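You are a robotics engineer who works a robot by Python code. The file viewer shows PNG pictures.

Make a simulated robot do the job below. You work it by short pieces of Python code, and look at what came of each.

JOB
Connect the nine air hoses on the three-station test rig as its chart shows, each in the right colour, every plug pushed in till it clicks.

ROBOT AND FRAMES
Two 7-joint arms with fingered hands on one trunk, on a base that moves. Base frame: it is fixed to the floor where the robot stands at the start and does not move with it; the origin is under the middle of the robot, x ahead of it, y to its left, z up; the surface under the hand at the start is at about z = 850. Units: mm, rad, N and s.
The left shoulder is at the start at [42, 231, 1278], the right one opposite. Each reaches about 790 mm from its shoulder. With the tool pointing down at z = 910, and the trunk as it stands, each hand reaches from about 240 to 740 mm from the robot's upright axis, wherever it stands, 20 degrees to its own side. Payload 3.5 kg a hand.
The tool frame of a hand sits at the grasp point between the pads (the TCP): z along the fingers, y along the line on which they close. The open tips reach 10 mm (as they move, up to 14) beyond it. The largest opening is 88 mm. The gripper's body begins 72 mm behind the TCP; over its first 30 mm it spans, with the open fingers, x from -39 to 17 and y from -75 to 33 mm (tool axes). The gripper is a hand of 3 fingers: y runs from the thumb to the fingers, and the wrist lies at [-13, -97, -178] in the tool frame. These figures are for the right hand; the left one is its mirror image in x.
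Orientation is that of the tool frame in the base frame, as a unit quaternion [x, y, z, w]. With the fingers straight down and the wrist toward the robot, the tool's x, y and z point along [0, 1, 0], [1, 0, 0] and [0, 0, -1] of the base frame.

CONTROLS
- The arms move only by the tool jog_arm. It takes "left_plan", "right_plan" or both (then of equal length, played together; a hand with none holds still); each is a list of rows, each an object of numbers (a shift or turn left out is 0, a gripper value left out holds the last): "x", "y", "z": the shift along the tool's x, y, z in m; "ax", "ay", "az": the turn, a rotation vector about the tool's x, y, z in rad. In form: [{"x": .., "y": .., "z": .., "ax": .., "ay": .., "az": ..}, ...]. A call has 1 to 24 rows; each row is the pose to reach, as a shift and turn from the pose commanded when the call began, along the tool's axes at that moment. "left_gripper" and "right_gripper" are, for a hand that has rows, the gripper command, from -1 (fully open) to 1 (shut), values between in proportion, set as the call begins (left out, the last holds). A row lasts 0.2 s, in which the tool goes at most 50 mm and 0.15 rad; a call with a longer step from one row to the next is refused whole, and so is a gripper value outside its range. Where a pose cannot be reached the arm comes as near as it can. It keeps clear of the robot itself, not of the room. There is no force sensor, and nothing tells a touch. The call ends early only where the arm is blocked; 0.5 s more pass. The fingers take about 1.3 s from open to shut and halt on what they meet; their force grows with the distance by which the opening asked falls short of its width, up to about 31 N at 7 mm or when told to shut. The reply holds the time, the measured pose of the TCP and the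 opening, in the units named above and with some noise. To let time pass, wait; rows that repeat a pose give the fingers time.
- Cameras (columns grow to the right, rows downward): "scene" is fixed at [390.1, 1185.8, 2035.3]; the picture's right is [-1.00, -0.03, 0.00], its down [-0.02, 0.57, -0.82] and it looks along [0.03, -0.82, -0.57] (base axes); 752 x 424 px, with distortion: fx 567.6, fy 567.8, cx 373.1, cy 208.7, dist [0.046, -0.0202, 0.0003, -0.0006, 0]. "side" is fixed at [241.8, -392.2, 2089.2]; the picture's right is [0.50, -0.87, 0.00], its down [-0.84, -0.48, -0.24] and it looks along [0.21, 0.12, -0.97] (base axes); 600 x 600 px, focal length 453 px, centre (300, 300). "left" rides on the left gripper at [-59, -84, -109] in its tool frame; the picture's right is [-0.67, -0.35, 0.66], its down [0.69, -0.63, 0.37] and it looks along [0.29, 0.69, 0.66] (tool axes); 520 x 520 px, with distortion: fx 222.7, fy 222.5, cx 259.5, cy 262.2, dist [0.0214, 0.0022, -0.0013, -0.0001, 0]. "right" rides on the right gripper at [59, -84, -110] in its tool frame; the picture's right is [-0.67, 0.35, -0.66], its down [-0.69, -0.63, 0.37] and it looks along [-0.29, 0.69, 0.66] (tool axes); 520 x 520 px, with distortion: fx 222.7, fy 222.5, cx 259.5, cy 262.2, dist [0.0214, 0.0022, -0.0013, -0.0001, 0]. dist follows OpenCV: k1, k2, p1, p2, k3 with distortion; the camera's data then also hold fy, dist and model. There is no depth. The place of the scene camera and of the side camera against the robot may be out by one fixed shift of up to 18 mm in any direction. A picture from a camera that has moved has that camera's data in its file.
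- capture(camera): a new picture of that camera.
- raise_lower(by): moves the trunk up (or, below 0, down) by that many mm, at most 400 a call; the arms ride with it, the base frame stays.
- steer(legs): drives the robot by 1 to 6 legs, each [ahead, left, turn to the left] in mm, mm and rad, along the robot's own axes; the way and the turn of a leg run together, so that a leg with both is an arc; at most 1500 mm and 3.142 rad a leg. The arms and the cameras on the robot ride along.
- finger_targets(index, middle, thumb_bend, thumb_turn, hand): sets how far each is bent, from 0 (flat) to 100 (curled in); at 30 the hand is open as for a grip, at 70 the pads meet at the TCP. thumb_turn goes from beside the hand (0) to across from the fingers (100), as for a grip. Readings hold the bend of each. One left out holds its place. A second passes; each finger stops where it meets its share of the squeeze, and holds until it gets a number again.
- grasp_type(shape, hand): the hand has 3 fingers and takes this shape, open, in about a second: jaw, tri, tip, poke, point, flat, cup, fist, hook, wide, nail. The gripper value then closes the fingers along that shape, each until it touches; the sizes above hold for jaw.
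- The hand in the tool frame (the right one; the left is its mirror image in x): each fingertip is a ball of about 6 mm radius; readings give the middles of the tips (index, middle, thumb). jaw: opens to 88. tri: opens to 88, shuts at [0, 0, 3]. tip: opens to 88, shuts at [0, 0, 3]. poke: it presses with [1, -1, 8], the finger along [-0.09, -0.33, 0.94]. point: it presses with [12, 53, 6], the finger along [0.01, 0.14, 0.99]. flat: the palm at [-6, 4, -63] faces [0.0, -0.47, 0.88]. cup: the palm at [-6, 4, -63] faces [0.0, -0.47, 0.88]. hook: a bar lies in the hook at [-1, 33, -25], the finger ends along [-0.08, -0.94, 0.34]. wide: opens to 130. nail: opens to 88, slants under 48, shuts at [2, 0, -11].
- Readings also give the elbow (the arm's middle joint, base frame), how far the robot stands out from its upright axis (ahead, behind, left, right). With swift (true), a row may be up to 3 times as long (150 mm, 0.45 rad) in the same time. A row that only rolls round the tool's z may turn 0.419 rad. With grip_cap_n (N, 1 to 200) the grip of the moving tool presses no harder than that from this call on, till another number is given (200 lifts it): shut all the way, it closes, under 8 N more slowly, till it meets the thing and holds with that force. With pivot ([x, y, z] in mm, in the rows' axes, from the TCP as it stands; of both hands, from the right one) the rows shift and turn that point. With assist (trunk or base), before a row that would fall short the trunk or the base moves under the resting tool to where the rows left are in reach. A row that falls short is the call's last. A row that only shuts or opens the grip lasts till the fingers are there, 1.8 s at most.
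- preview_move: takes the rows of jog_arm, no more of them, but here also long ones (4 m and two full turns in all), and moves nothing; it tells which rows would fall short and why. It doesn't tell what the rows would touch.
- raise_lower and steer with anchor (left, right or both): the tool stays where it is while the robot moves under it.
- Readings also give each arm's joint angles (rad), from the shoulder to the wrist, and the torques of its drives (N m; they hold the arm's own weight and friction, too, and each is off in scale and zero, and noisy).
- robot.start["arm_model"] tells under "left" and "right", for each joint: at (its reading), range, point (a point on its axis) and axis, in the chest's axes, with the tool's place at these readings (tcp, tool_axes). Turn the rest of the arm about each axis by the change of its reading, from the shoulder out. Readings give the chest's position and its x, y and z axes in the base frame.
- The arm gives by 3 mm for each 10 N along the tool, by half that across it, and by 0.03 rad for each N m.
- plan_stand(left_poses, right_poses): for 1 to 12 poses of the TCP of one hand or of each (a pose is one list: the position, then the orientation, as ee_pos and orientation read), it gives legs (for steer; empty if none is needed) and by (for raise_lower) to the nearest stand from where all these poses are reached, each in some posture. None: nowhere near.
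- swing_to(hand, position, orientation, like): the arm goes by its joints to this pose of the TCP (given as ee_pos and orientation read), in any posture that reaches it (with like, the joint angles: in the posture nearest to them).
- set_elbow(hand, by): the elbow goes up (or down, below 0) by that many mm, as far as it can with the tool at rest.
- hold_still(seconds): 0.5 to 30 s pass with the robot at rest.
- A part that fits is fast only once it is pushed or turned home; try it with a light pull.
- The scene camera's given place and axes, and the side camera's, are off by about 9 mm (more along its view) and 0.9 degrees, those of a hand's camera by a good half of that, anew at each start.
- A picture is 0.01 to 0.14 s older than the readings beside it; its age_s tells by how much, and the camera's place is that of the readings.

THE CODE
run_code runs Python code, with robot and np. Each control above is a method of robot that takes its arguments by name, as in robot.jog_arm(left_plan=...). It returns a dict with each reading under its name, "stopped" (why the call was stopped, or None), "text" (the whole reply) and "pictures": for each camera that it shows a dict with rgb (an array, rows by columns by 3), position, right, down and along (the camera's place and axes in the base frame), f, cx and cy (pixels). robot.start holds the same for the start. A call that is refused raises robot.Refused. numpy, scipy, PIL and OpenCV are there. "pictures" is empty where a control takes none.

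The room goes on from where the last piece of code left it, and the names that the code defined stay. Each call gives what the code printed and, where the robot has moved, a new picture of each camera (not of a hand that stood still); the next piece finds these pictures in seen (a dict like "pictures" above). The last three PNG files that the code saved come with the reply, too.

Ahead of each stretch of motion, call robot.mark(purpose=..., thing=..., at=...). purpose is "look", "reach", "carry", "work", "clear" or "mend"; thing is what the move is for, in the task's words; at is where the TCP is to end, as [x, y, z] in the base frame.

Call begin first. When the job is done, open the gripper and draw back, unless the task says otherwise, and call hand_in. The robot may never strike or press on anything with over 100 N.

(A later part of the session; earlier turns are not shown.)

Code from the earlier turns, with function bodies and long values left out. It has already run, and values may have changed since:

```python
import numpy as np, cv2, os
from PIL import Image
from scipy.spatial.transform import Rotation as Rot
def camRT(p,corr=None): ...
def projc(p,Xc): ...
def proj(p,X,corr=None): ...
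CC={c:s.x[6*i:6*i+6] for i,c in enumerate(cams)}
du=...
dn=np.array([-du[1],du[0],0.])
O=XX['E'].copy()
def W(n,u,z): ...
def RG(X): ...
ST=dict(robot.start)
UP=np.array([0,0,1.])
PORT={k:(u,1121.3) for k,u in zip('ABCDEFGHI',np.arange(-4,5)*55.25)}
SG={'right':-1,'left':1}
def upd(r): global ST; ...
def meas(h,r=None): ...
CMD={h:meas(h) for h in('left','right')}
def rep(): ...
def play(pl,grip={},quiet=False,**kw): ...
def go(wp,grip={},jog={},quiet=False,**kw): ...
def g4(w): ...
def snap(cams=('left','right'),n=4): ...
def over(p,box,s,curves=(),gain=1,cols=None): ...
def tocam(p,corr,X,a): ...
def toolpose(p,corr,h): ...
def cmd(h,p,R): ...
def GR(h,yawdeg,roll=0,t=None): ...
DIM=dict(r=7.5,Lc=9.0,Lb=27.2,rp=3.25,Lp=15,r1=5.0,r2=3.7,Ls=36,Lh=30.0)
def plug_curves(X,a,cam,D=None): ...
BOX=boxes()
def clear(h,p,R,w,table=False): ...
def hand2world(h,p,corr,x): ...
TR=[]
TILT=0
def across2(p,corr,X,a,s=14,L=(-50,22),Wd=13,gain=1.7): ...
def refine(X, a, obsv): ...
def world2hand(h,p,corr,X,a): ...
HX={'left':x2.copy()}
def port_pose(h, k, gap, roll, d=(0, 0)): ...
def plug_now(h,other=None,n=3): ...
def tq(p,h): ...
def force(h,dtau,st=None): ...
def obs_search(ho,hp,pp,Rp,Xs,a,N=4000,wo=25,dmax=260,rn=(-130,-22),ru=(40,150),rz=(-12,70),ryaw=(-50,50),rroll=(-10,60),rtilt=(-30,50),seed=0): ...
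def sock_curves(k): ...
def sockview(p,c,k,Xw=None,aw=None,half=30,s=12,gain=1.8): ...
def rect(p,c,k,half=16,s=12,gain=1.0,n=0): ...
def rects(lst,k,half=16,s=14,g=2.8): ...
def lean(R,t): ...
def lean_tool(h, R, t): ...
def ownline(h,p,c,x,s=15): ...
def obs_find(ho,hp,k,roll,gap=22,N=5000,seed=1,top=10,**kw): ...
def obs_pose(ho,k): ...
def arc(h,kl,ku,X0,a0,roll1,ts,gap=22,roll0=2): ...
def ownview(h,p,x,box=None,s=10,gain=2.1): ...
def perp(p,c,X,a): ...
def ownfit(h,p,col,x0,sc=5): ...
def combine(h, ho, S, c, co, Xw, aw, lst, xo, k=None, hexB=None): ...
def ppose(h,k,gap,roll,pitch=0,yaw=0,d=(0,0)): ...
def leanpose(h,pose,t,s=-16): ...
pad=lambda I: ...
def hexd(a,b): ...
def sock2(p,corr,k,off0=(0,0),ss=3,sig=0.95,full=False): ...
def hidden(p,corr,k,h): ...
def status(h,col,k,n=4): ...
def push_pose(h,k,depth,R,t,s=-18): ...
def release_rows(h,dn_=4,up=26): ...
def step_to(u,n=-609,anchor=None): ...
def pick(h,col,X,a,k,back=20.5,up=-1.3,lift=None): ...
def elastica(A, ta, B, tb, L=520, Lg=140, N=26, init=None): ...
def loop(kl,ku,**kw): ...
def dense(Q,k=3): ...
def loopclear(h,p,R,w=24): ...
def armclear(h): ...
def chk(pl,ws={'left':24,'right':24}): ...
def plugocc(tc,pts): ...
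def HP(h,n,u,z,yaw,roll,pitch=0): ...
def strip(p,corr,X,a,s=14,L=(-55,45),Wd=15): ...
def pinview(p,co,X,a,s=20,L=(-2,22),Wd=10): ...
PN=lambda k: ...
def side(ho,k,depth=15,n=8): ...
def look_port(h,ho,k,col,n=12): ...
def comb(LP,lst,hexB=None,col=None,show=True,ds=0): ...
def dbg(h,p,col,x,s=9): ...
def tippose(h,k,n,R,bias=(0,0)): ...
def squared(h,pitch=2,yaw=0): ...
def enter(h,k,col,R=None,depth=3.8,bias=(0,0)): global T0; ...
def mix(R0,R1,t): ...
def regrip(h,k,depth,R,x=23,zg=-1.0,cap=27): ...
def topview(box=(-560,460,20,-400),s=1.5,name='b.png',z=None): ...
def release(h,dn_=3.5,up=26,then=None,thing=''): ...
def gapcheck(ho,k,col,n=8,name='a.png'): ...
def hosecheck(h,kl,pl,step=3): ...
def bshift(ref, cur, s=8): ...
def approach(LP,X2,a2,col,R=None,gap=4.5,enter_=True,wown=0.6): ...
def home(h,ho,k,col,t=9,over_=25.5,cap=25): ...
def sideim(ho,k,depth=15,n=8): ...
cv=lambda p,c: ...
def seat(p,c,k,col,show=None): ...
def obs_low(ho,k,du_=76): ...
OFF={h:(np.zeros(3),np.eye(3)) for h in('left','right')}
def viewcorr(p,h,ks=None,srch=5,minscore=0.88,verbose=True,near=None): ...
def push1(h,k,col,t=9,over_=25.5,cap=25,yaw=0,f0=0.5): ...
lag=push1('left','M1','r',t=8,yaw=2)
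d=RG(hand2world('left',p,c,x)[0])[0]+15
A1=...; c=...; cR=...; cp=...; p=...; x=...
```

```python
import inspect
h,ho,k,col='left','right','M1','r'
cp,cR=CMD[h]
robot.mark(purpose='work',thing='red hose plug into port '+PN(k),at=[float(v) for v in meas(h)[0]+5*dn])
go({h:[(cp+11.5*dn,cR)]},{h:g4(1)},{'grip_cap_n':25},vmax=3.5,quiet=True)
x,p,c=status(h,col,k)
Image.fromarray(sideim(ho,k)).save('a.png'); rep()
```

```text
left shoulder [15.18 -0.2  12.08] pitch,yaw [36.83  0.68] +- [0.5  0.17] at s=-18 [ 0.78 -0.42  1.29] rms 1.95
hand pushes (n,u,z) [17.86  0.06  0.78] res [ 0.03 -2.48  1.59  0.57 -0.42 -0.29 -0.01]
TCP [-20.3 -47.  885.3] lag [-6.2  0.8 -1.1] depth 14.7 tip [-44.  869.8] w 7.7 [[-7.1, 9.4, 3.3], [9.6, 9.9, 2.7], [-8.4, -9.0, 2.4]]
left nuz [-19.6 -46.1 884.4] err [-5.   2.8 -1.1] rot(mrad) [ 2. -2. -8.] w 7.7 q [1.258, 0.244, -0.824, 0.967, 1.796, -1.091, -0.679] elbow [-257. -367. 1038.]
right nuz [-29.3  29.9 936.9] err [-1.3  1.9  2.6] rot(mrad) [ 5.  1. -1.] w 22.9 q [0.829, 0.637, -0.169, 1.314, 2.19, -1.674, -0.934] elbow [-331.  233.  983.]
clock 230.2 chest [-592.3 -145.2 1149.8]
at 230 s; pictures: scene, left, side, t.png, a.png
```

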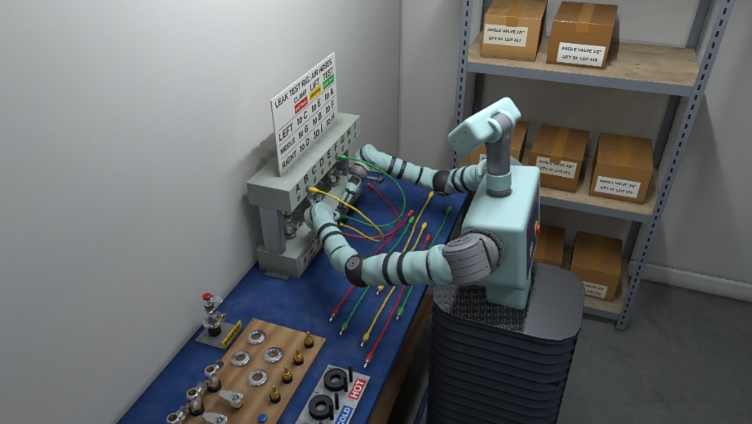

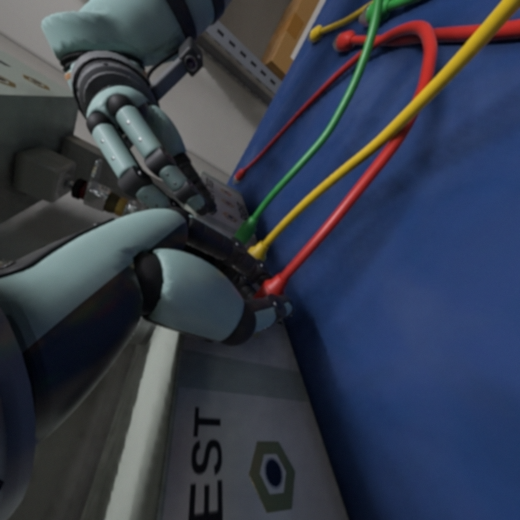

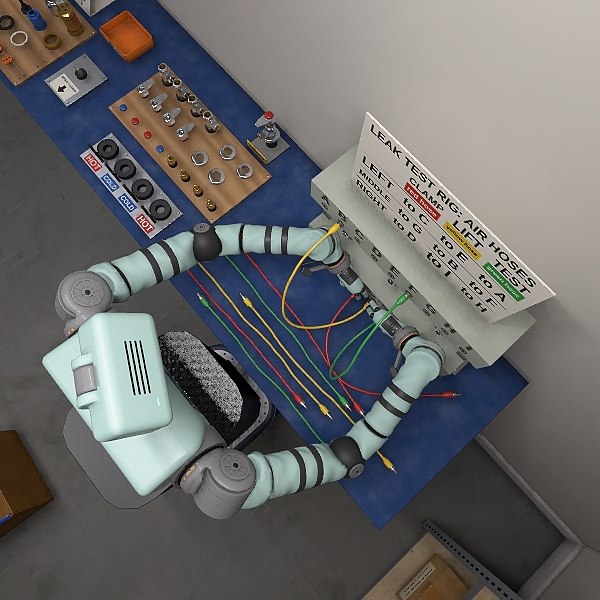

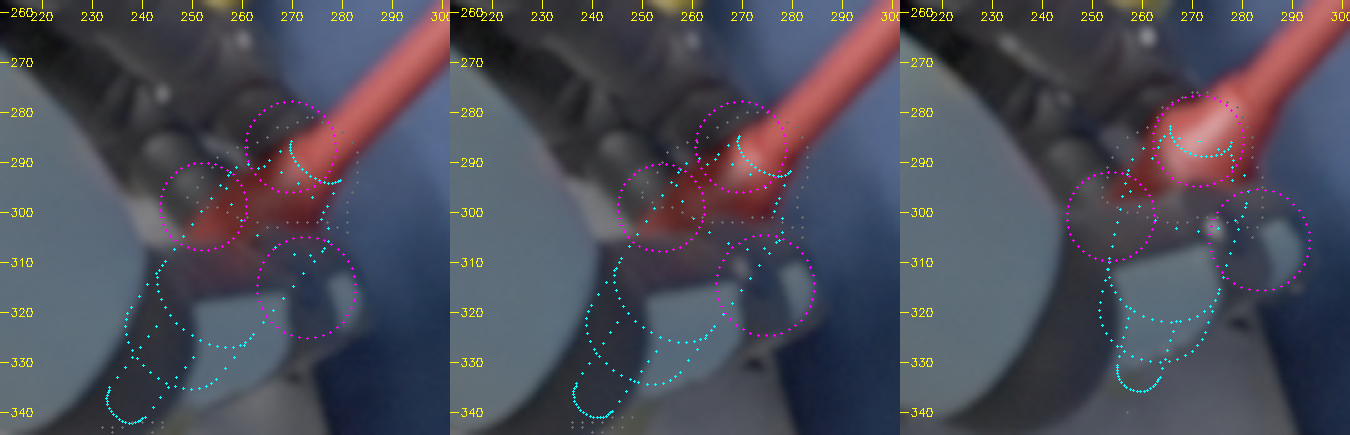

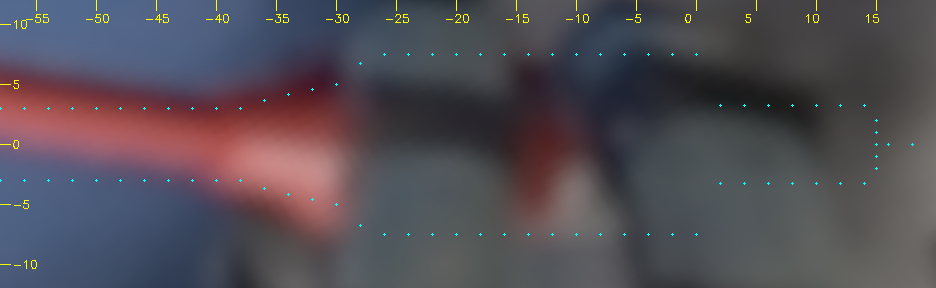

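```python
for d in TR: s=d['p']['st']; print(s['clock'],s['left_width'],s['left_fingertips'],d['x'].round(2))
print(DIM, HX, TILT)
print({k:v for k,v in ST.items() if k.startswith('left')})
S=snap(('left','right'),8)
co,_=viewcorr(S['right'],'right',near='M1')
q=proj(S['right'],W(-15,*PORT['M1'])[None],co)[0].round().astype(int)
im=over(S['right'],(q[0]-60,q[1]-60,q[0]+60,q[1]+60),7,[],1.5,[])
q=proj(S['left'],W(-15,*PORT['M1'])[None],CC['left'])[0].round().astype(int)
im2=over(S['left'],(q[0]-60,q[1]-60,q[0]+60,q[1]+60),7,[],1.5,[])
Image.fromarray(np.hstack([im,im2])).save('a.png')
print(RG(O+camRT(S['right'],co)[1]-W(0,*PORT['M1'])))
```

```text
211.8 8.0 [[-5.2, 8.8, 3.4], [9.0, 8.6, 3.0], [-0.2, -13.5, 3.2]] [22.98 -3.31  2.38 -0.01 -0.07]
215.9 8.6 [[-3.9, 8.8, 2.8], [9.0, 8.6, 3.0], [-0.2, -13.5, 3.2]] [22.81 -3.8   0.92 -0.   -0.08]
221.3 8.6 [[-5.9, 9.1, 2.7], [9.2, 9.4, 2.9], [-0.1, -11.6, 2.1]] [23.39 -3.04 -0.28 -0.07 -0.11]
224.2 6.0 [[-6.2, 11.3, 3.9], [7.3, 8.8, 4.1], [-9.0, -8.6, 2.1]] [16.08 -3.41 13.34  0.58 -0.1 ]
227.7 10.2 [[-5.9, 9.2, 2.9], [10.0, 12.0, 2.6], [0.4, -9.6, 1.5]] [23.84 -0.04  4.7   0.24  0.02]
228.8 9.0 [[-5.9, 9.2, 2.9], [9.5, 11.7, 3.6], [0.0, -9.2, 3.1]] [22.39 -0.06  5.68  0.3   0.02]
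230.2 7.7 [[-7.1, 9.4, 3.3], [9.6, 9.9, 2.7], [-8.4, -9.0, 2.4]] [15.18 -0.2  12.08  0.64  0.01]
{'r': 7.5, 'Lc': 9.0, 'Lb': 27.2, 'rp': 3.25, 'Lp': 15, 'r1': 5.0, 'r2': 3.7, 'Ls': 36, 'Lh': 30.0} {'left': array([23.84, -0.04,  4.7 ,  0.24,  0.02]), 'right': array([-23.46,  -3.33,   3.31,   0.12,  -0.11])} 0
{'left_ee_pos': [588.5, -381.6, 884.4], 'left_orientation': [0.979, -0.15, 0.07, 0.117], 'left_width': 7.7, 'left_shape': 'jaw', 'left_bend': [66.0, 66.0, 66.0, 97.0], 'left_fingertips': [[-7.1, 9.4, 3.3], [9.6, 9.9, 2.7], [-8.4, -9.0, 2.4]], 'left_joint angles': [1.258, 0.244, -0.824, 0.967, 1.796, -1.091, -0.679], 'left_joint torques': [17.18, 6.26, 10.73, -0.45, -2.24, 1.56, -0.62], 'left_elbow': [468.3, -0.7, 1038.4], "left joints allow a turn about the tool's z of": [0.349, -2.269]}
right sock {'A': 0.97, 'C': 0.96, 'D': 0.95} shift [-0.68 -0.52  0.58] [ 2.23  2.21 -0.09] res 0.9
[-103.99  196.64   96.37]
at 230 s; pictures: a.png
```

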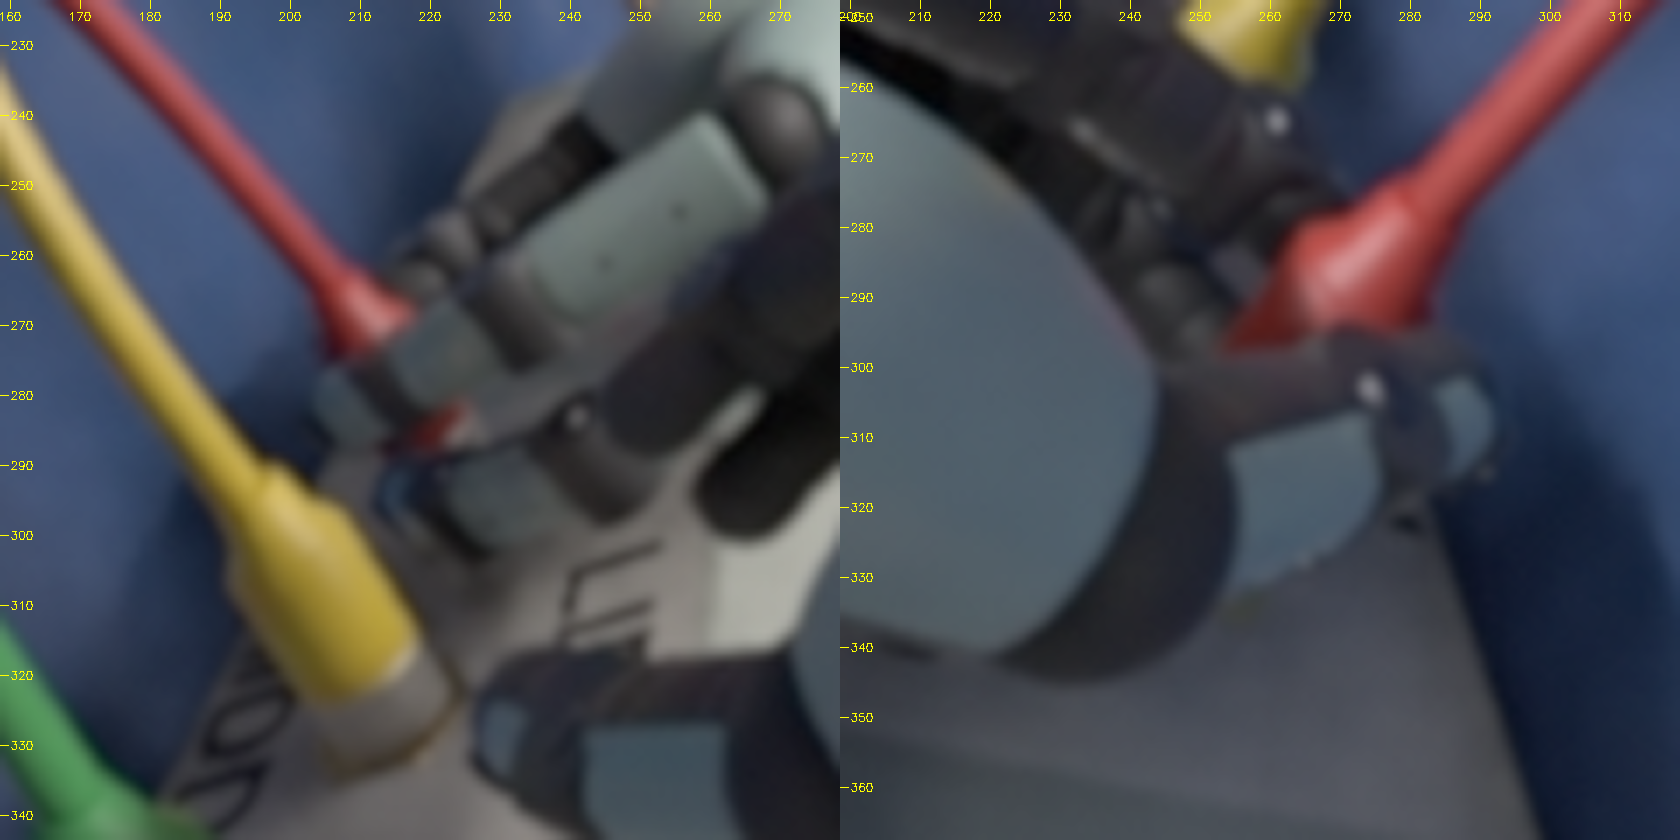

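```python
cl,_=viewcorr(S['left'],'left',near='M1')
rows_=[]
for d in (0,-4):
    ims=[]
    for p,c in ((S['right'],co),(S['left'],cl)):
        Xc,ac=tocam(p,c,W(d,*PORT['M1']),dn)
        q=proj(p,W(-25,*PORT['M1'])[None],c)[0].round().astype(int)
        cur=[projc(p,plug_curves(Xc,ac,np.zeros(3),DIM))]
        Xc2,ac2=tocam(p,c,W(0,*PORT['M2']),dn)
        cur.append(projc(p,plug_curves(Xc2,ac2,np.zeros(3),DIM)))
        ims.append(over(p,(q[0]-35,q[1]-30,q[0]+35,q[1]+40),10,cur,1.6,[(0,255,255),(255,255,255)]))
    rows_.append(np.hstack(ims))
Image.fromarray(np.vstack(rows_)).save('a.png')
```

```text
left sock {'I': 0.97, 'L3': 0.98, 'R1': 0.97, 'R2': 0.97, 'R3': 0.93} shift [ 0.24 -0.42  0.25] [ 1.2  -2.13  1.71] res 0.9
at 230 s; pictures: a.png
```

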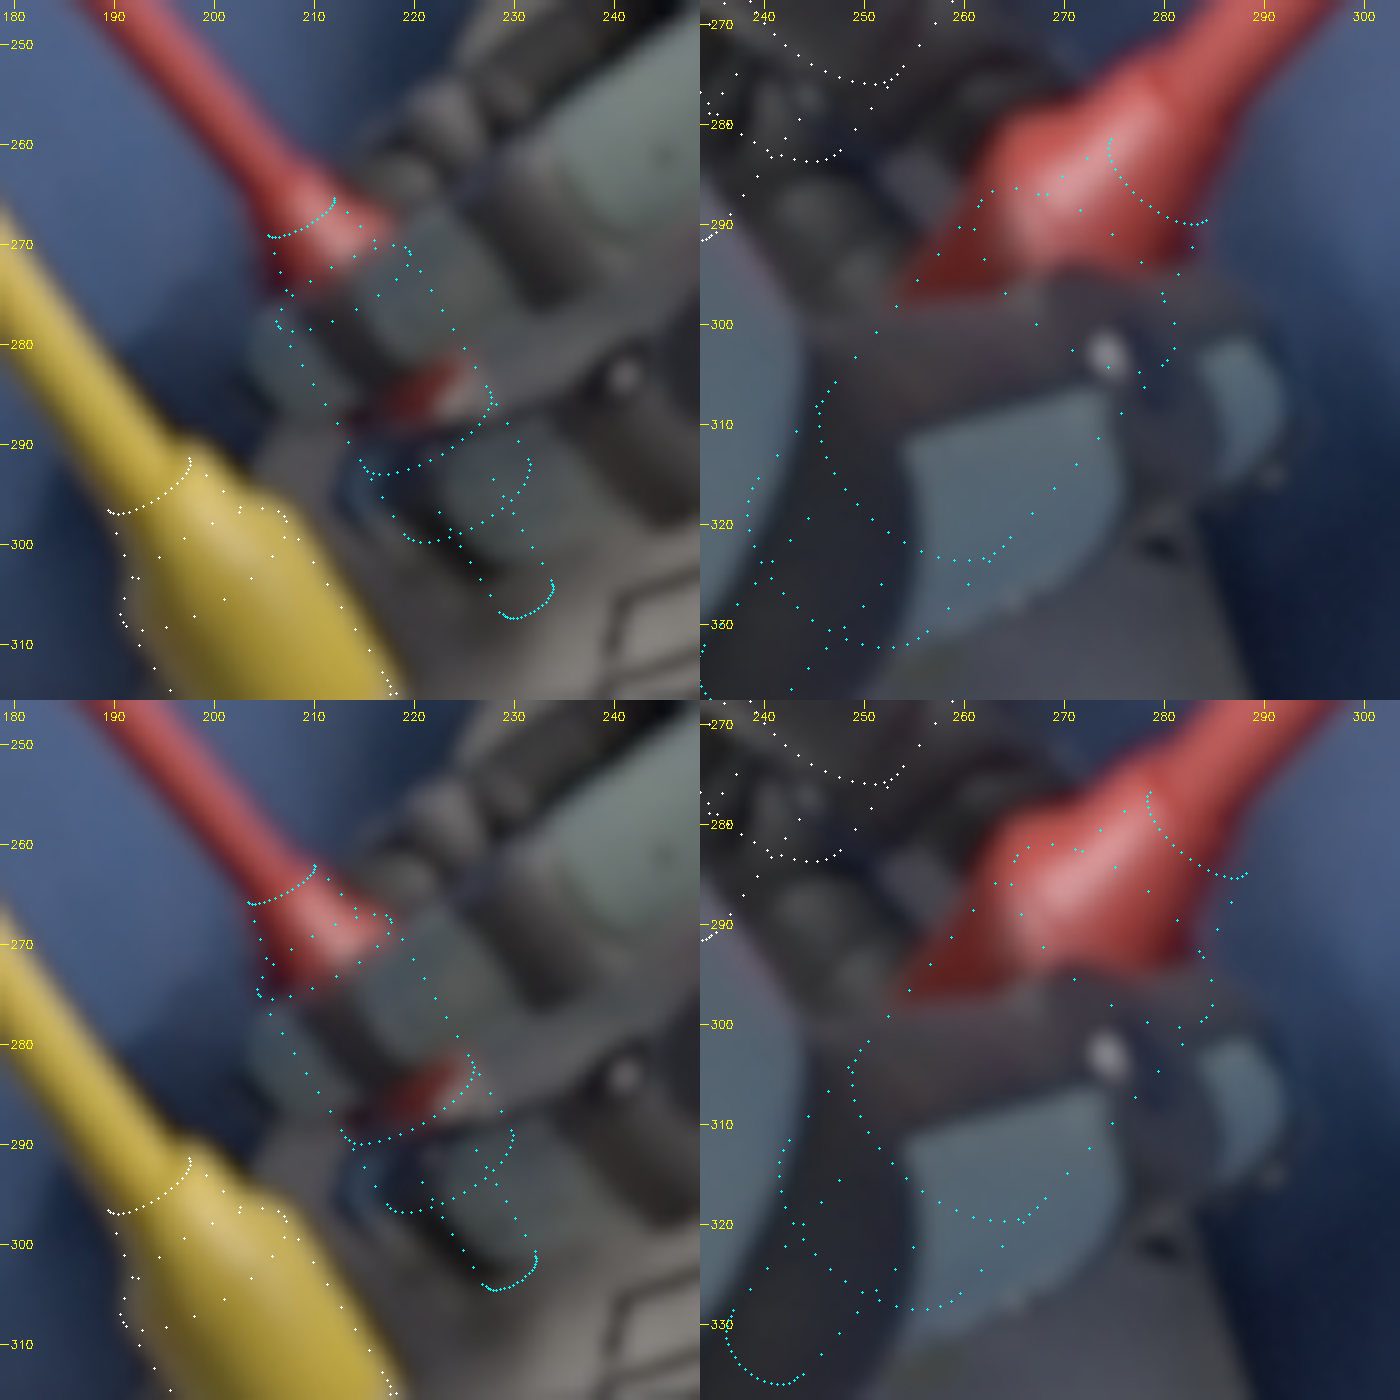

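```python
for d in TR: s=d['p']['st']; print(s['clock'],s['left_width'],s['left_bend'],s['left_fingertips'],RG(meas('left',s)[0]).round(1))
print(ST['right_bend'],ST['right_fingertips'])
print(BOX)
R=meas('left')[1]; print([RG(O+R[:,i]).round(2) for i in range(3)])
```

```text
211.8 8.0 [68.0, 68.0, 65.0, 100.0] [[-5.2, 8.8, 3.4], [9.0, 8.6, 3.0], [-0.2, -13.5, 3.2]] [ -78.1 -316.1  860.3]
215.9 8.6 [68.0, 68.0, 65.0, 100.0] [[-3.9, 8.8, 2.8], [9.0, 8.6, 3.0], [-0.2, -13.5, 3.2]] [ -79.1 -163.5  884.8]
221.3 8.6 [67.0, 66.0, 65.0, 100.0] [[-5.9, 9.1, 2.7], [9.2, 9.4, 2.9], [-0.1, -11.6, 2.1]] [-37.4 -47.1 885.1]
224.2 6.0 [64.0, 67.0, 67.0, 96.0] [[-6.2, 11.3, 3.9], [7.3, 8.8, 4.1], [-9.0, -8.6, 2.1]] [-21.8 -45.8 886.9]
227.7 10.2 [68.0, 65.0, 65.0, 100.0] [[-5.9, 9.2, 2.9], [10.0, 12.0, 2.6], [0.4, -9.6, 1.5]] [-34.2 -48.5 885.6]
228.8 9.0 [67.0, 65.0, 66.0, 100.0] [[-5.9, 9.2, 2.9], [9.5, 11.7, 3.6], [0.0, -9.2, 3.1]] [-31.5 -47.  887.1]
230.2 7.7 [66.0, 66.0, 66.0, 97.0] [[-7.1, 9.4, 3.3], [9.6, 9.9, 2.7], [-8.4, -9.0, 2.4]] [-19.6 -46.1 884.4]
[60.0, 59.0, 59.0, 100.0] [[4.9, 17.5, 2.8], [-10.5, 17.9, 4.4], [-0.4, -17.9, 2.3]]
{'base': ((0.3, 150), (-270, 270), (850, 930.5)), 'beam': ((0.3, 150), (-270, 270), (1100, 1176)), 'chart': ((60, 66), (-210, 210), (1176, 1418)), 'colL': ((50, 112), (-268, -238), (930, 1100)), 'colR': ((50, 112), (238, 268), (930, 1100)), 'board': ((-190, 42), (-900, -474), (850, 905)), 'taps': ((-352, -232), (-900, -545), (850, 905)), 'spout-170': ((35, 60), (-182, -158), (970, 994)), 'lever-170': ((26, 60), (-177, -163), (1036, 1044)), 'valve-170': ((49, 100), (-195, -145), (930, 1100)), 'spout0': ((35, 60), (-12, 12), (970, 994)), 'lever0': ((26, 60), (-7, 7), (1036, 1044)), 'valve0': ((49, 100), (-25, 25), (930, 1100)), 'spout170': ((35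, 60), (158, 182), (970, 994)), 'lever170': ((26, 60), (163, 177), (1036, 1044)), 'valve170': ((49, 100), (145, 195), (930, 1100))}
[array([ 0.98, -0.04,  0.17]), array([0.01, 0.98, 0.21]), array([ 0.18,  0.2 , -0.96])]
at 230 s; pictures: none, as the robot has not moved
```

```python
def backgrip_pose(h,k,depth,R,x=29,zg=3.0):
    a=R.T@dn; HX[h]=np.r_[np.array([SG[h]*(x-18),0.0,zg])+18*a,np.arctan2(a[2],SG[h]*a[0]),np.arcsin(a[1])]
    return cmd(h,*push_pose(h,k,depth,R,0))
h,ho,k,col='left','right','M1','r'
q=backgrip_pose(h,k,9.8,GR(h,1,12,10)); cp,cR=CMD[h]; print('shift',RG(O+q[0]-cp))
robot.mark(purpose='mend',thing='red hose plug in port '+PN(k),at=[float(v) for v in q[0]])
play({h:[(cp-4*dn,cR),(cp-7*dn,cR)]},quiet=True)
cp,cR=CMD[h]
play({h:[(cp,cR),((cp+q[0])/2,mix(cR,q[1],.5)),q]},{h:g4(21)},quiet=True)
rep(); print(ST['left_fingertips'],ST['left_bend'])
def both(h,ho,k,ds=(0,-5),n=8,name='a.png',sc=8):
    S=snap(('left','right'),n); C={g:viewcorr(S[g],g,near=k,verbose=False)[0] for g in S}; rows_=[]
    for d in ds:
        ims=[]
        for g in(ho,h):
            p,c=S[g],C[g]; Xc,ac=tocam(p,c,W(d,*PORT[k]),dn); q=proj(p,W(-20,*PORT[k])[None],c)[0].round().astype(int)
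            ims.append(over(p,(q[0]-40,q[1]-35,q[0]+40,q[1]+35),sc,[projc(p,plug_curves(Xc,ac,np.zeros(3),DIM))],1.6,[(0,255,255)]))
        rows_.append(np.hstack(ims))
    Image.fromarray(np.vstack(rows_)).save(name); return S,C
S,C=both(h,ho,k,(-4,-6)); print(RG(toolpose(S[h],C[h],h)[0]))
```

```text
shift [-20.5   -0.21   0.97]
left nuz [-35.4 -46.2 885.4] err [-0.3  2.9 -1.1] rot(mrad) [1. 4. 1.] w 21.7 q [1.222, 0.295, -0.857, 1.121, 1.726, -1.063, -0.562] elbow [-259. -384. 1028.]
right nuz [-28.1  29.8 936. ] err [-0.1  1.8  1.7] rot(mrad) [ 5.  2. -1.] w 22.9 q [0.824, 0.641, -0.169, 1.328, 2.19, -1.672, -0.929] elbow [-332.  236.  984.]
clock 232.7 chest [-589.8 -145.7 1150.3]
[[-4.4, 15.5, 4.2], [10.0, 17.2, 2.9], [0.2, -17.4, 2.1]] [60.0, 61.0, 59.0, 100.0]
[-35.41 -46.53 886.18]
at 233 s; pictures: scene, left, side, a.png
```

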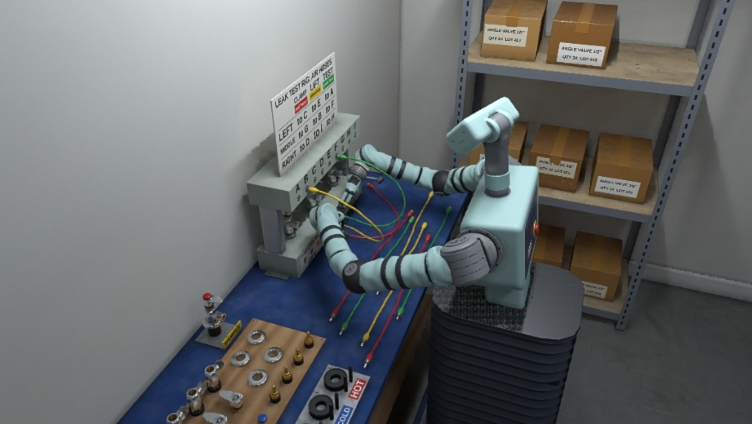

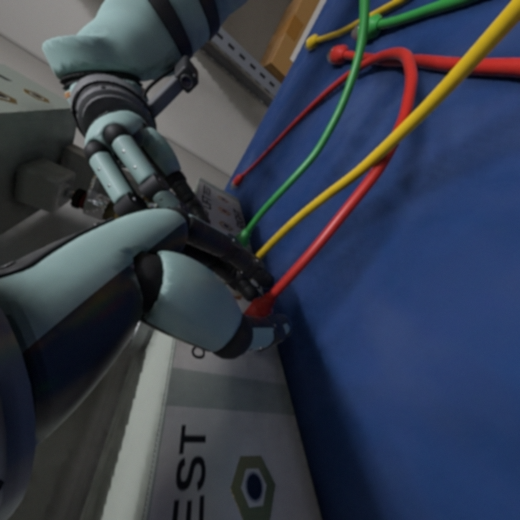

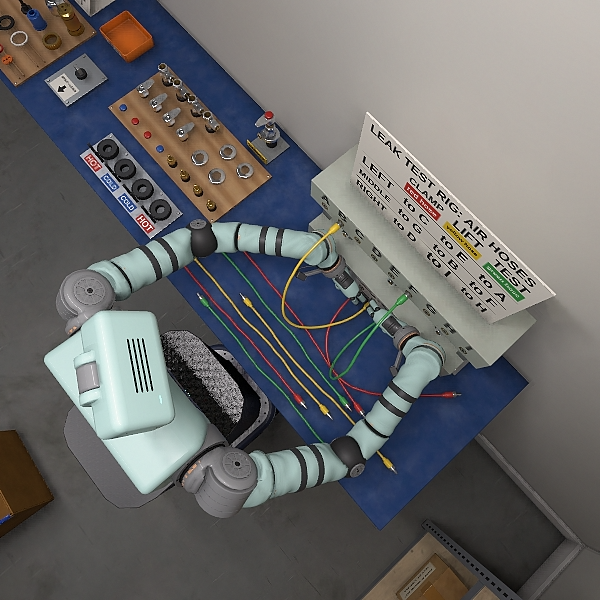

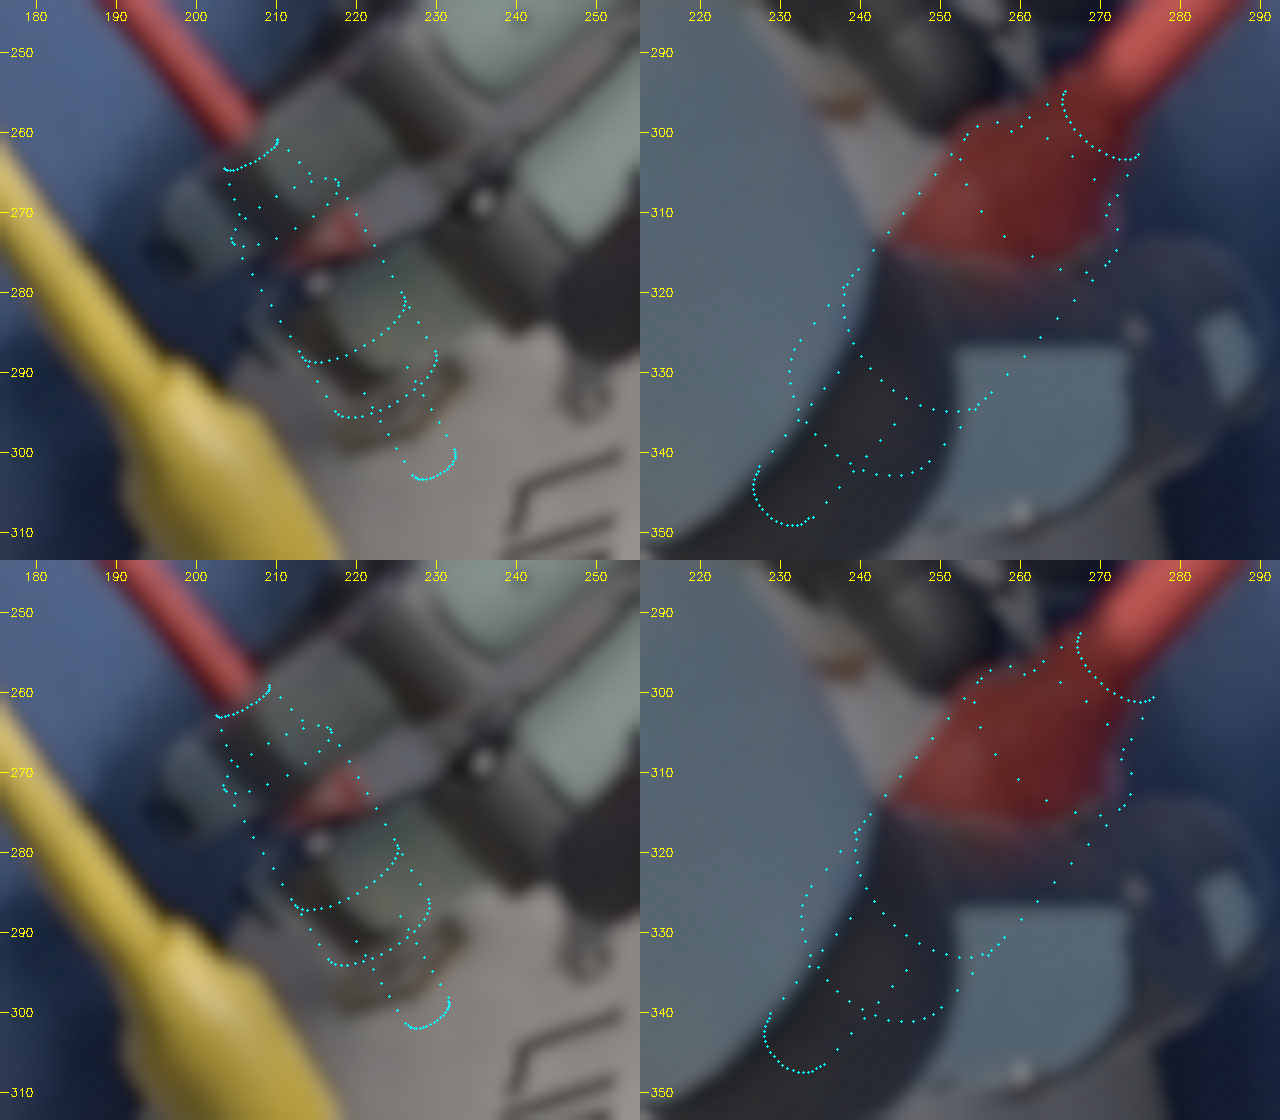

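```python
robot.mark(purpose='work',thing='red hose plug into port '+PN(k),at=[float(v) for v in meas(h)[0]+10*dn])
r=upd(robot.finger_targets(index=73,thumb_bend=73,hand='left')); print(r['text'][:300])
print(ST['left_fingertips'],ST['left_bend'],ST['left_width'])
S,C=both(h,ho,k,(-5.5,),sc=9); print(RG(toolpose(S[h],C[h],h)[0])); T0=np.array(ST['left_joint torques'])
```

```text
clock: 233.8
left_ee_pos: [571.8, -373.0, 884.2]
left_orientation: [0.98, -0.146, 0.073, 0.117]
left_width: 0.3
left_shape: fingers
left_bend: [70.0, 61.0, 71.0, 100.0]
left_fingertips: [[-1.6, 7.7, 1.5], [10.0, 17.2, 2.9], [-0.2, -5.0, 2.5]]
left_joint angles: [1.218, 0.297, -0.859, 1.122, 1.726, -
[[-1.6, 7.7, 1.5], [10.0, 17.2, 2.9], [-0.2, -5.0, 2.5]] [70.0, 61.0, 71.0, 100.0] 0.3
[-36.84 -47.82 884.57]
at 234 s; pictures: scene, left, side, a.png
```

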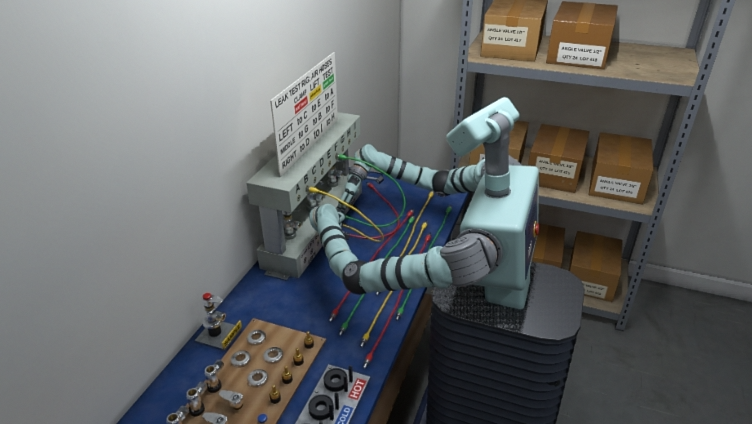

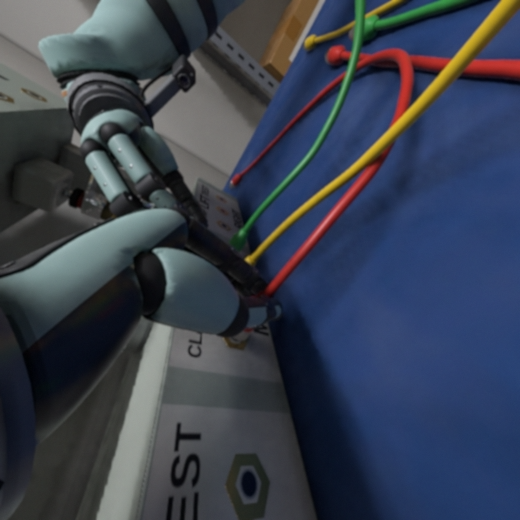

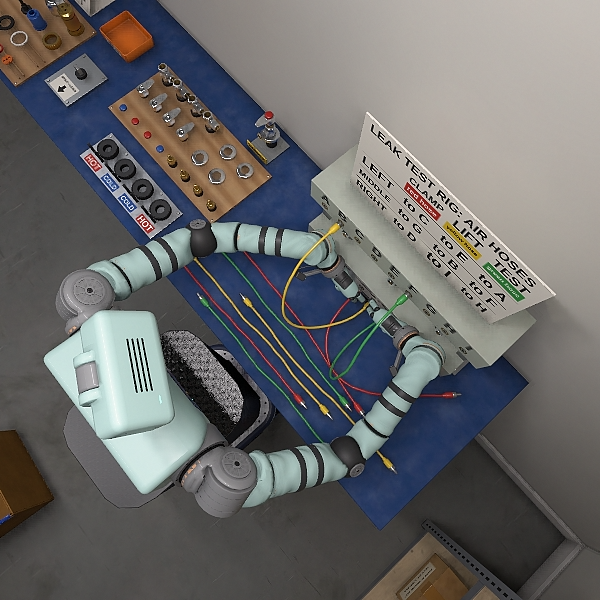

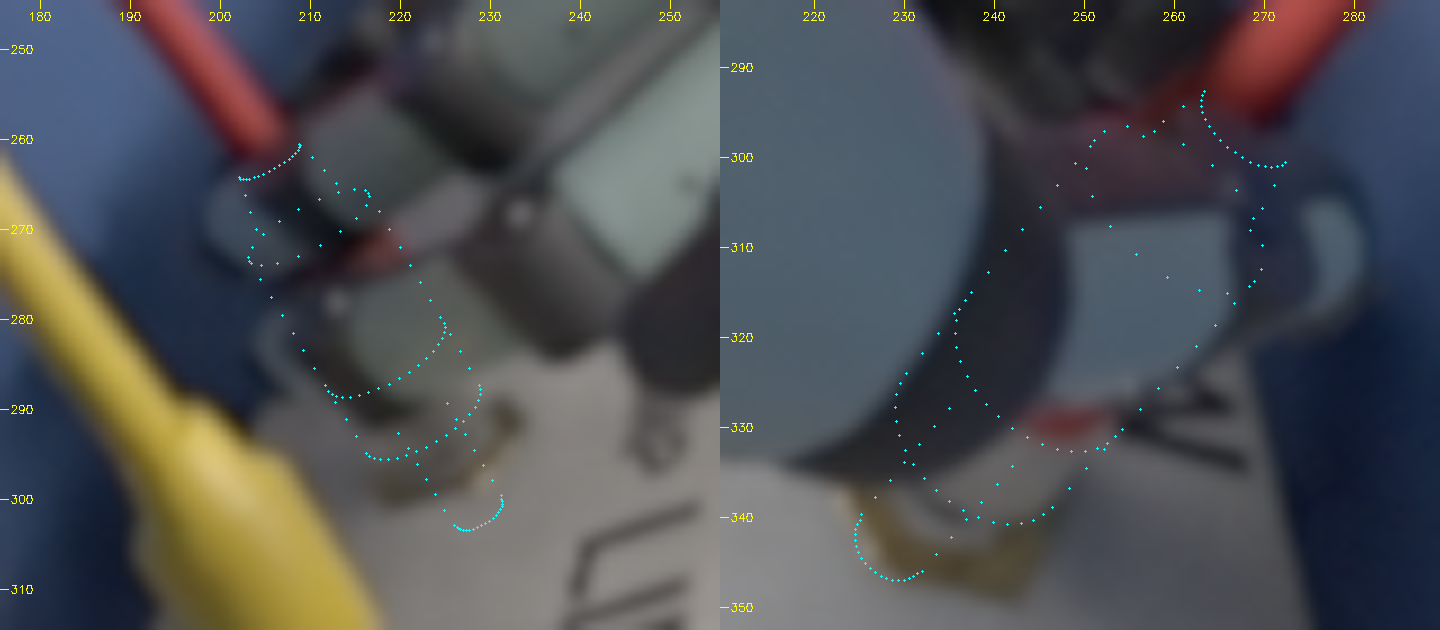

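```python
cp,cR=CMD[h]
go({h:[(cp+15*dn,cR)]},vmax=4,quiet=True)
force(h,np.array(ST[h+'_joint torques'])-T0); print(ST['left_fingertips'],ST['left_bend'],ST['left_width'])
S,C=both(h,ho,k,(0,-5),sc=8); pa=toolpose(S[h],C[h],h)[0]; print(RG(pa),'lag',RG(O+pa-CMD[h][0]-OFF[h][0]))
```

```text
hand pushes (n,u,z) [26.96 -2.01  2.49] res [ 0.17 -3.14  1.74  1.03 -0.5  -0.42 -0.34]
[[-5.0, 5.4, 2.1], [10.0, 17.2, 2.9], [-5.0, -6.9, 0.6]] [71.0, 61.0, 67.0, 99.0] 0.3
[-30.12 -46.79 884.65] lag [-10.56   1.23  -2.69]
at 236 s; pictures: scene, left, side, a.png
```

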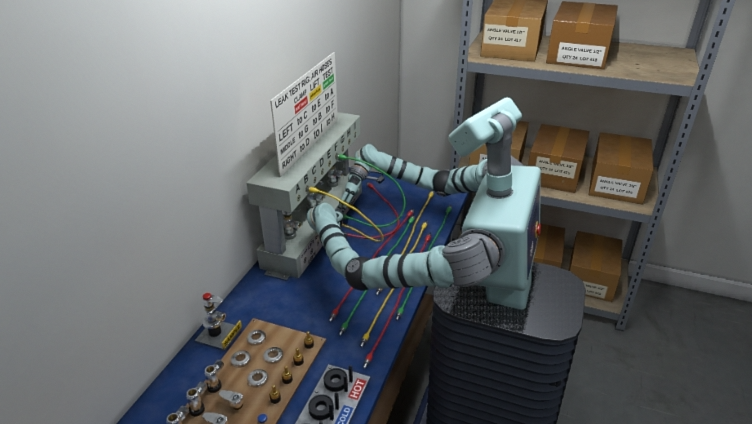

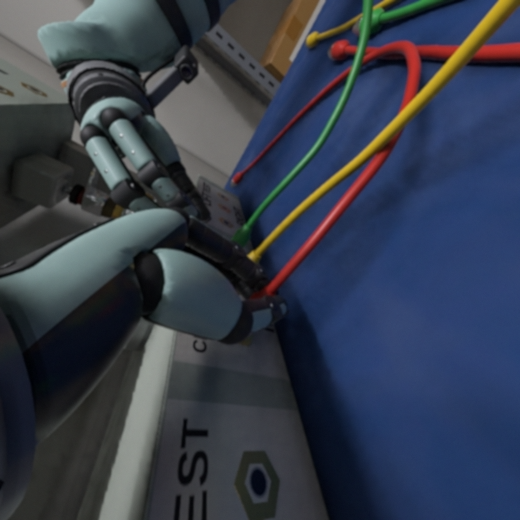

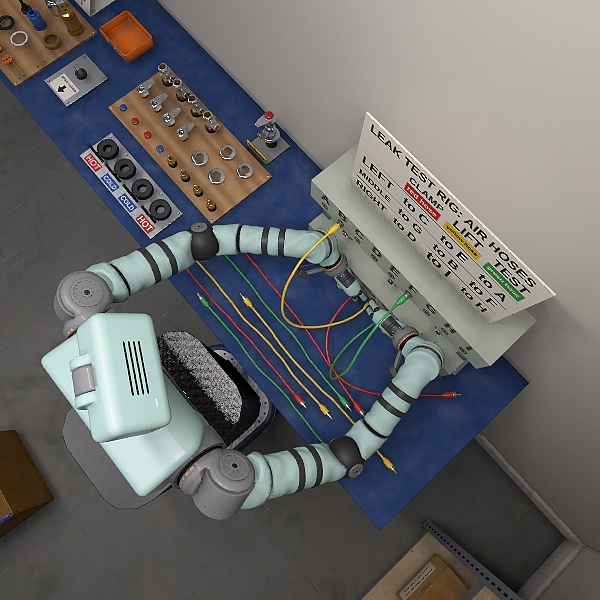

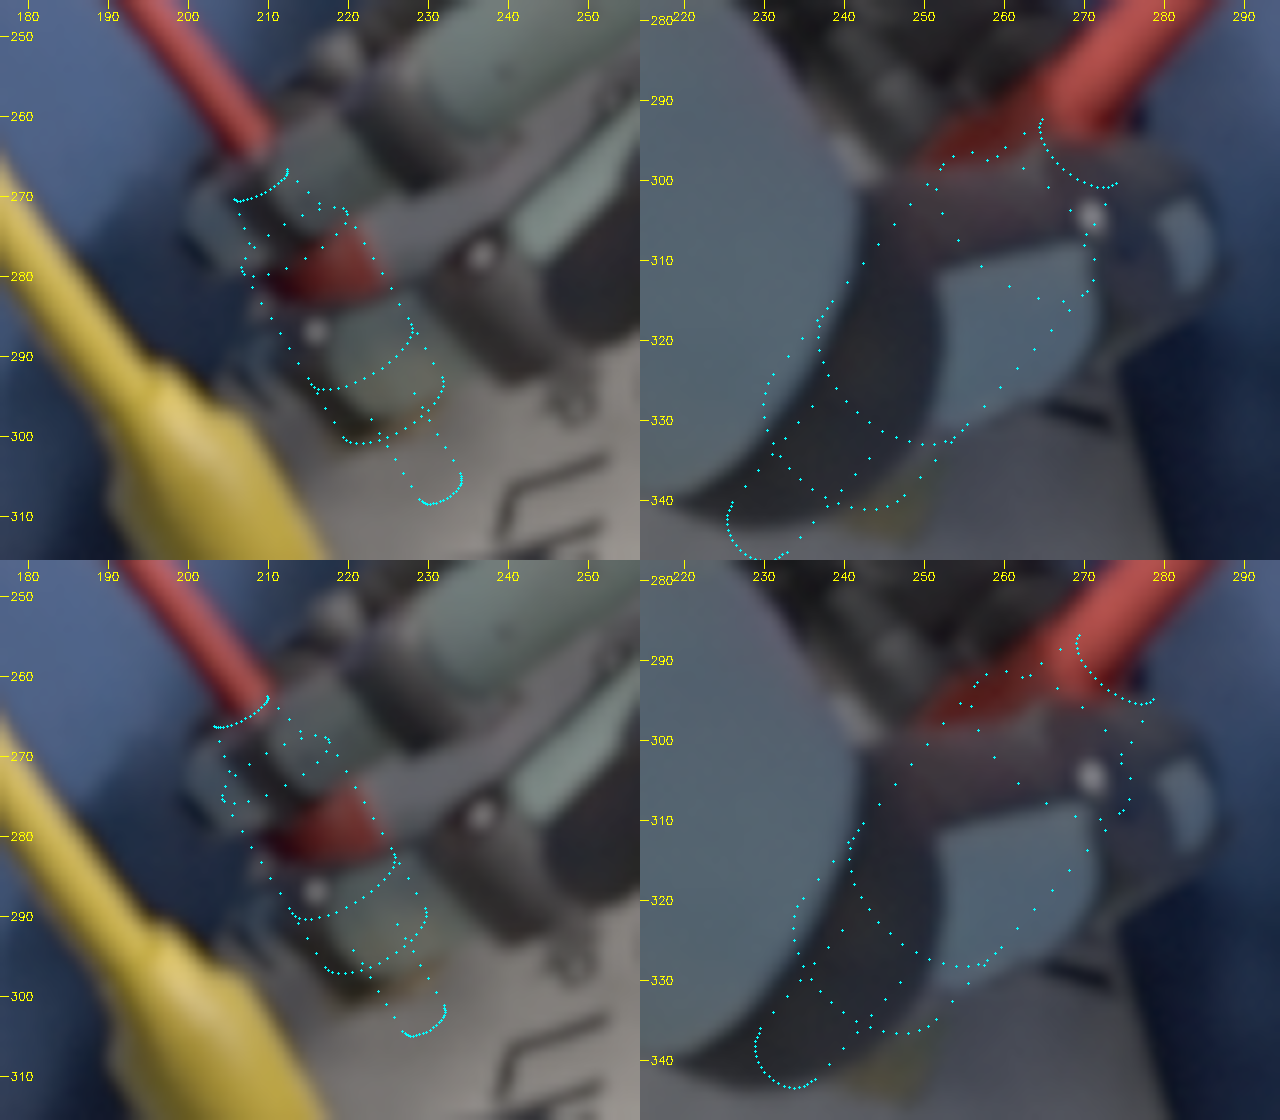

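```python
cp,cR=CMD[h]
play({h:[(cp-1.3*UP+0.5*dn,cR),(cp-2.6*UP+1.5*dn,cR),(cp-2.6*UP+3*dn,cR)]},quiet=True)
force(h,np.array(ST[h+'_joint torques'])-T0); print(ST['left_fingertips'],ST['left_bend'],ST['left_width'])
S,C=both(h,ho,k,(0,-4),sc=8); pa=toolpose(S[h],C[h],h)[0]; print(RG(pa),'lag',RG(O+pa-CMD[h][0]-OFF[h][0]))
```

```text
hand pushes (n,u,z) [21.08 -1.12  2.52] res [ 0.53 -2.63  1.38  0.31 -0.33 -0.35 -0.29]
[[-5.0, 5.4, 2.1], [10.0, 17.2, 2.9], [-4.4, -5.8, 0.9]] [71.0, 61.0, 67.0, 99.0] 0.3
[-24.53 -48.4  881.88] lag [-7.97 -0.38 -2.86]
at 236 s; pictures: scene, left, side, a.png
```

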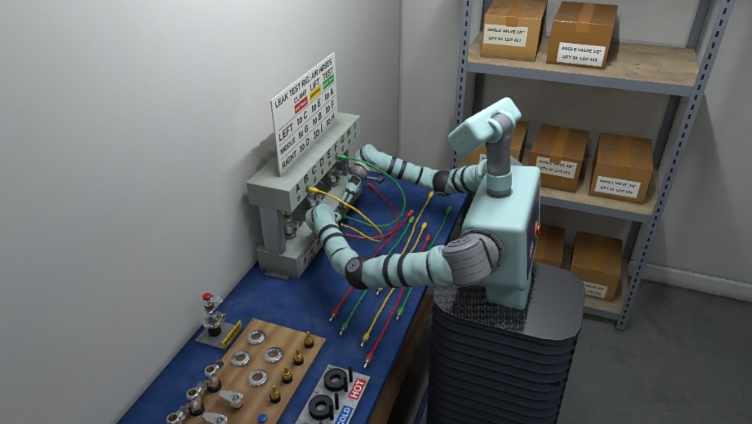

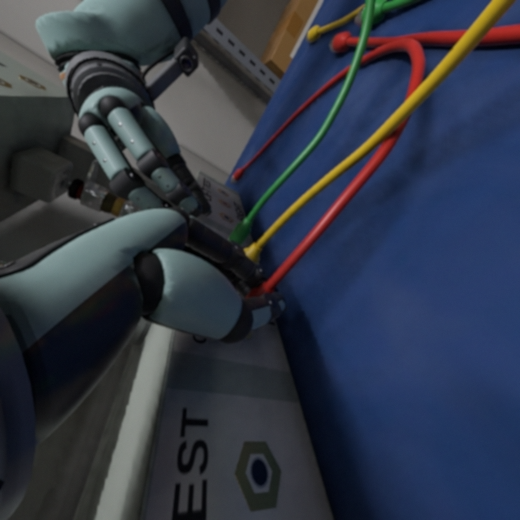

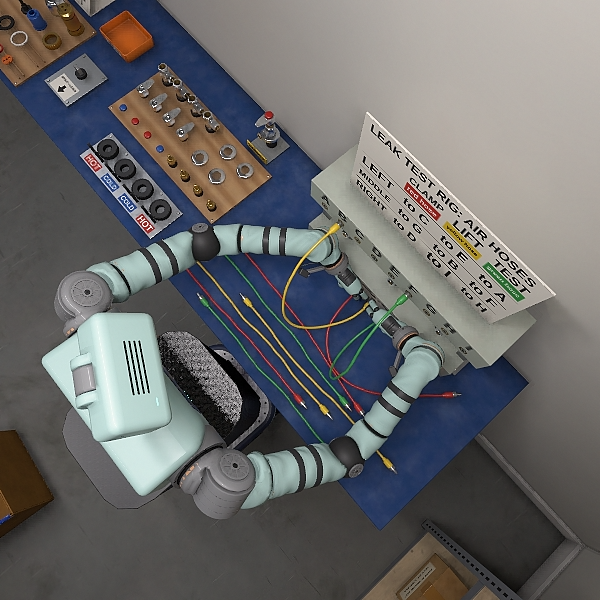

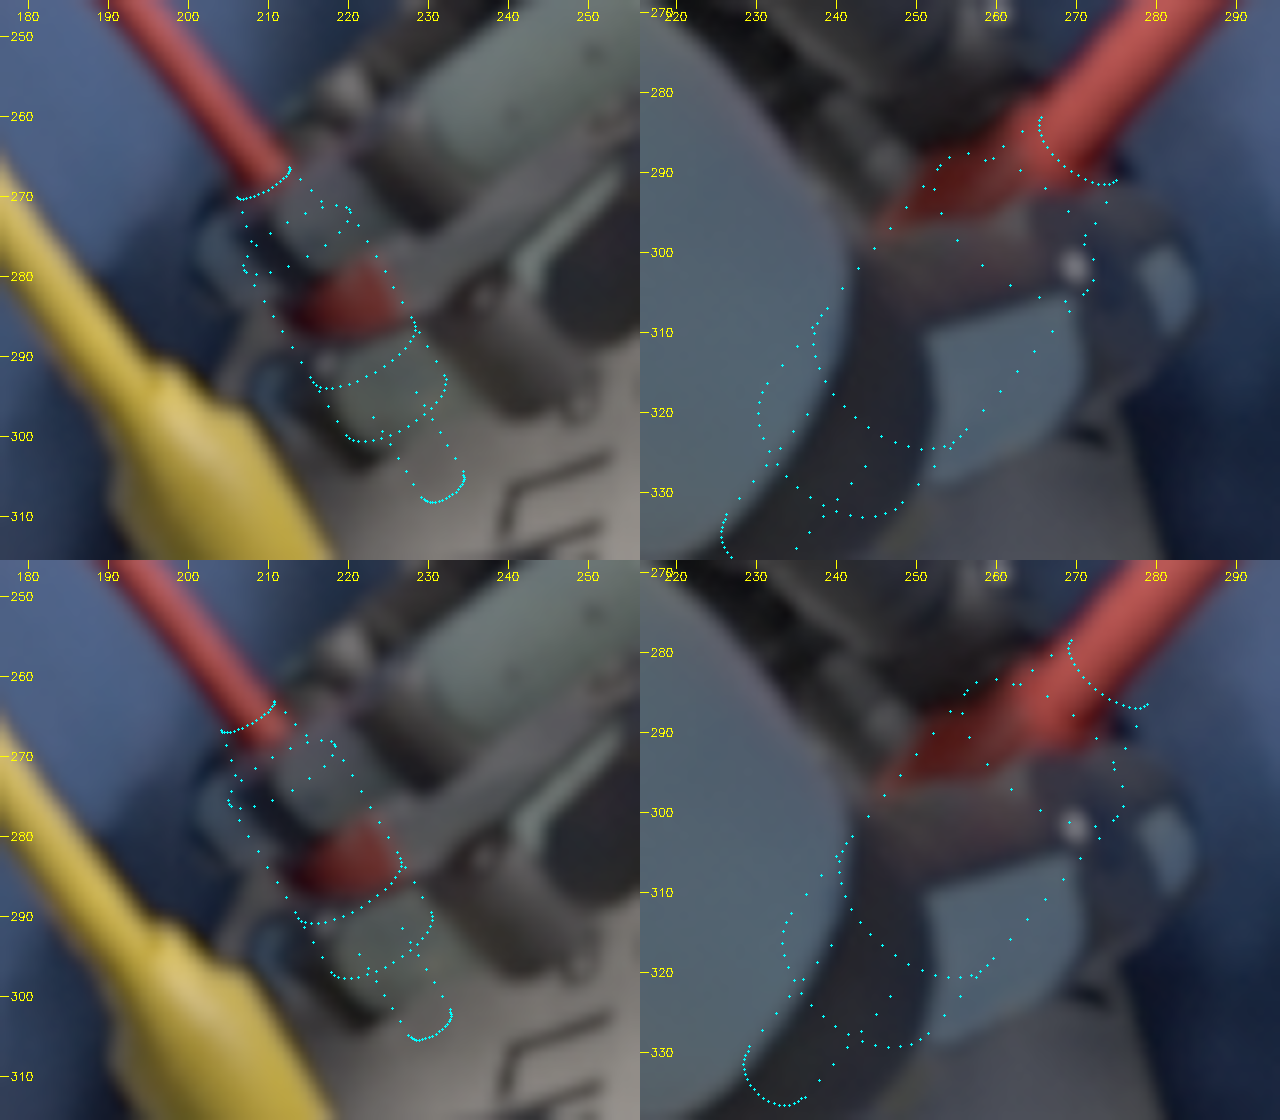

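```python
cp,cR=CMD[h]
go({h:[(cp-19*dn+0.8*UP,cR)]},vmax=9,quiet=True)
force(h,np.array(ST[h+'_joint torques'])-T0); print(ST['left_fingertips'],ST['left_bend'],ST['left_width'])
S,C=both(h,ho,k,(0,-2),sc=8); pa=toolpose(S[h],C[h],h)[0]; print(RG(pa),'lag',RG(O+pa-CMD[h][0]-OFF[h][0]))
```

```text
hand pushes (n,u,z) [-10.05  -2.2    4.68] res [-0.37  1.1  -0.59  0.87 -0.03  0.11 -0.09]
[[-5.4, 0.3, 0.3], [10.0, 17.2, 2.9], [3.0, -3.1, -0.1]] [73.0, 61.0, 68.0, 100.0] 0.3
[-33.92 -49.84 880.92] lag [ 1.64 -1.82 -4.63]
at 238 s; pictures: scene, left, side, a.png
```

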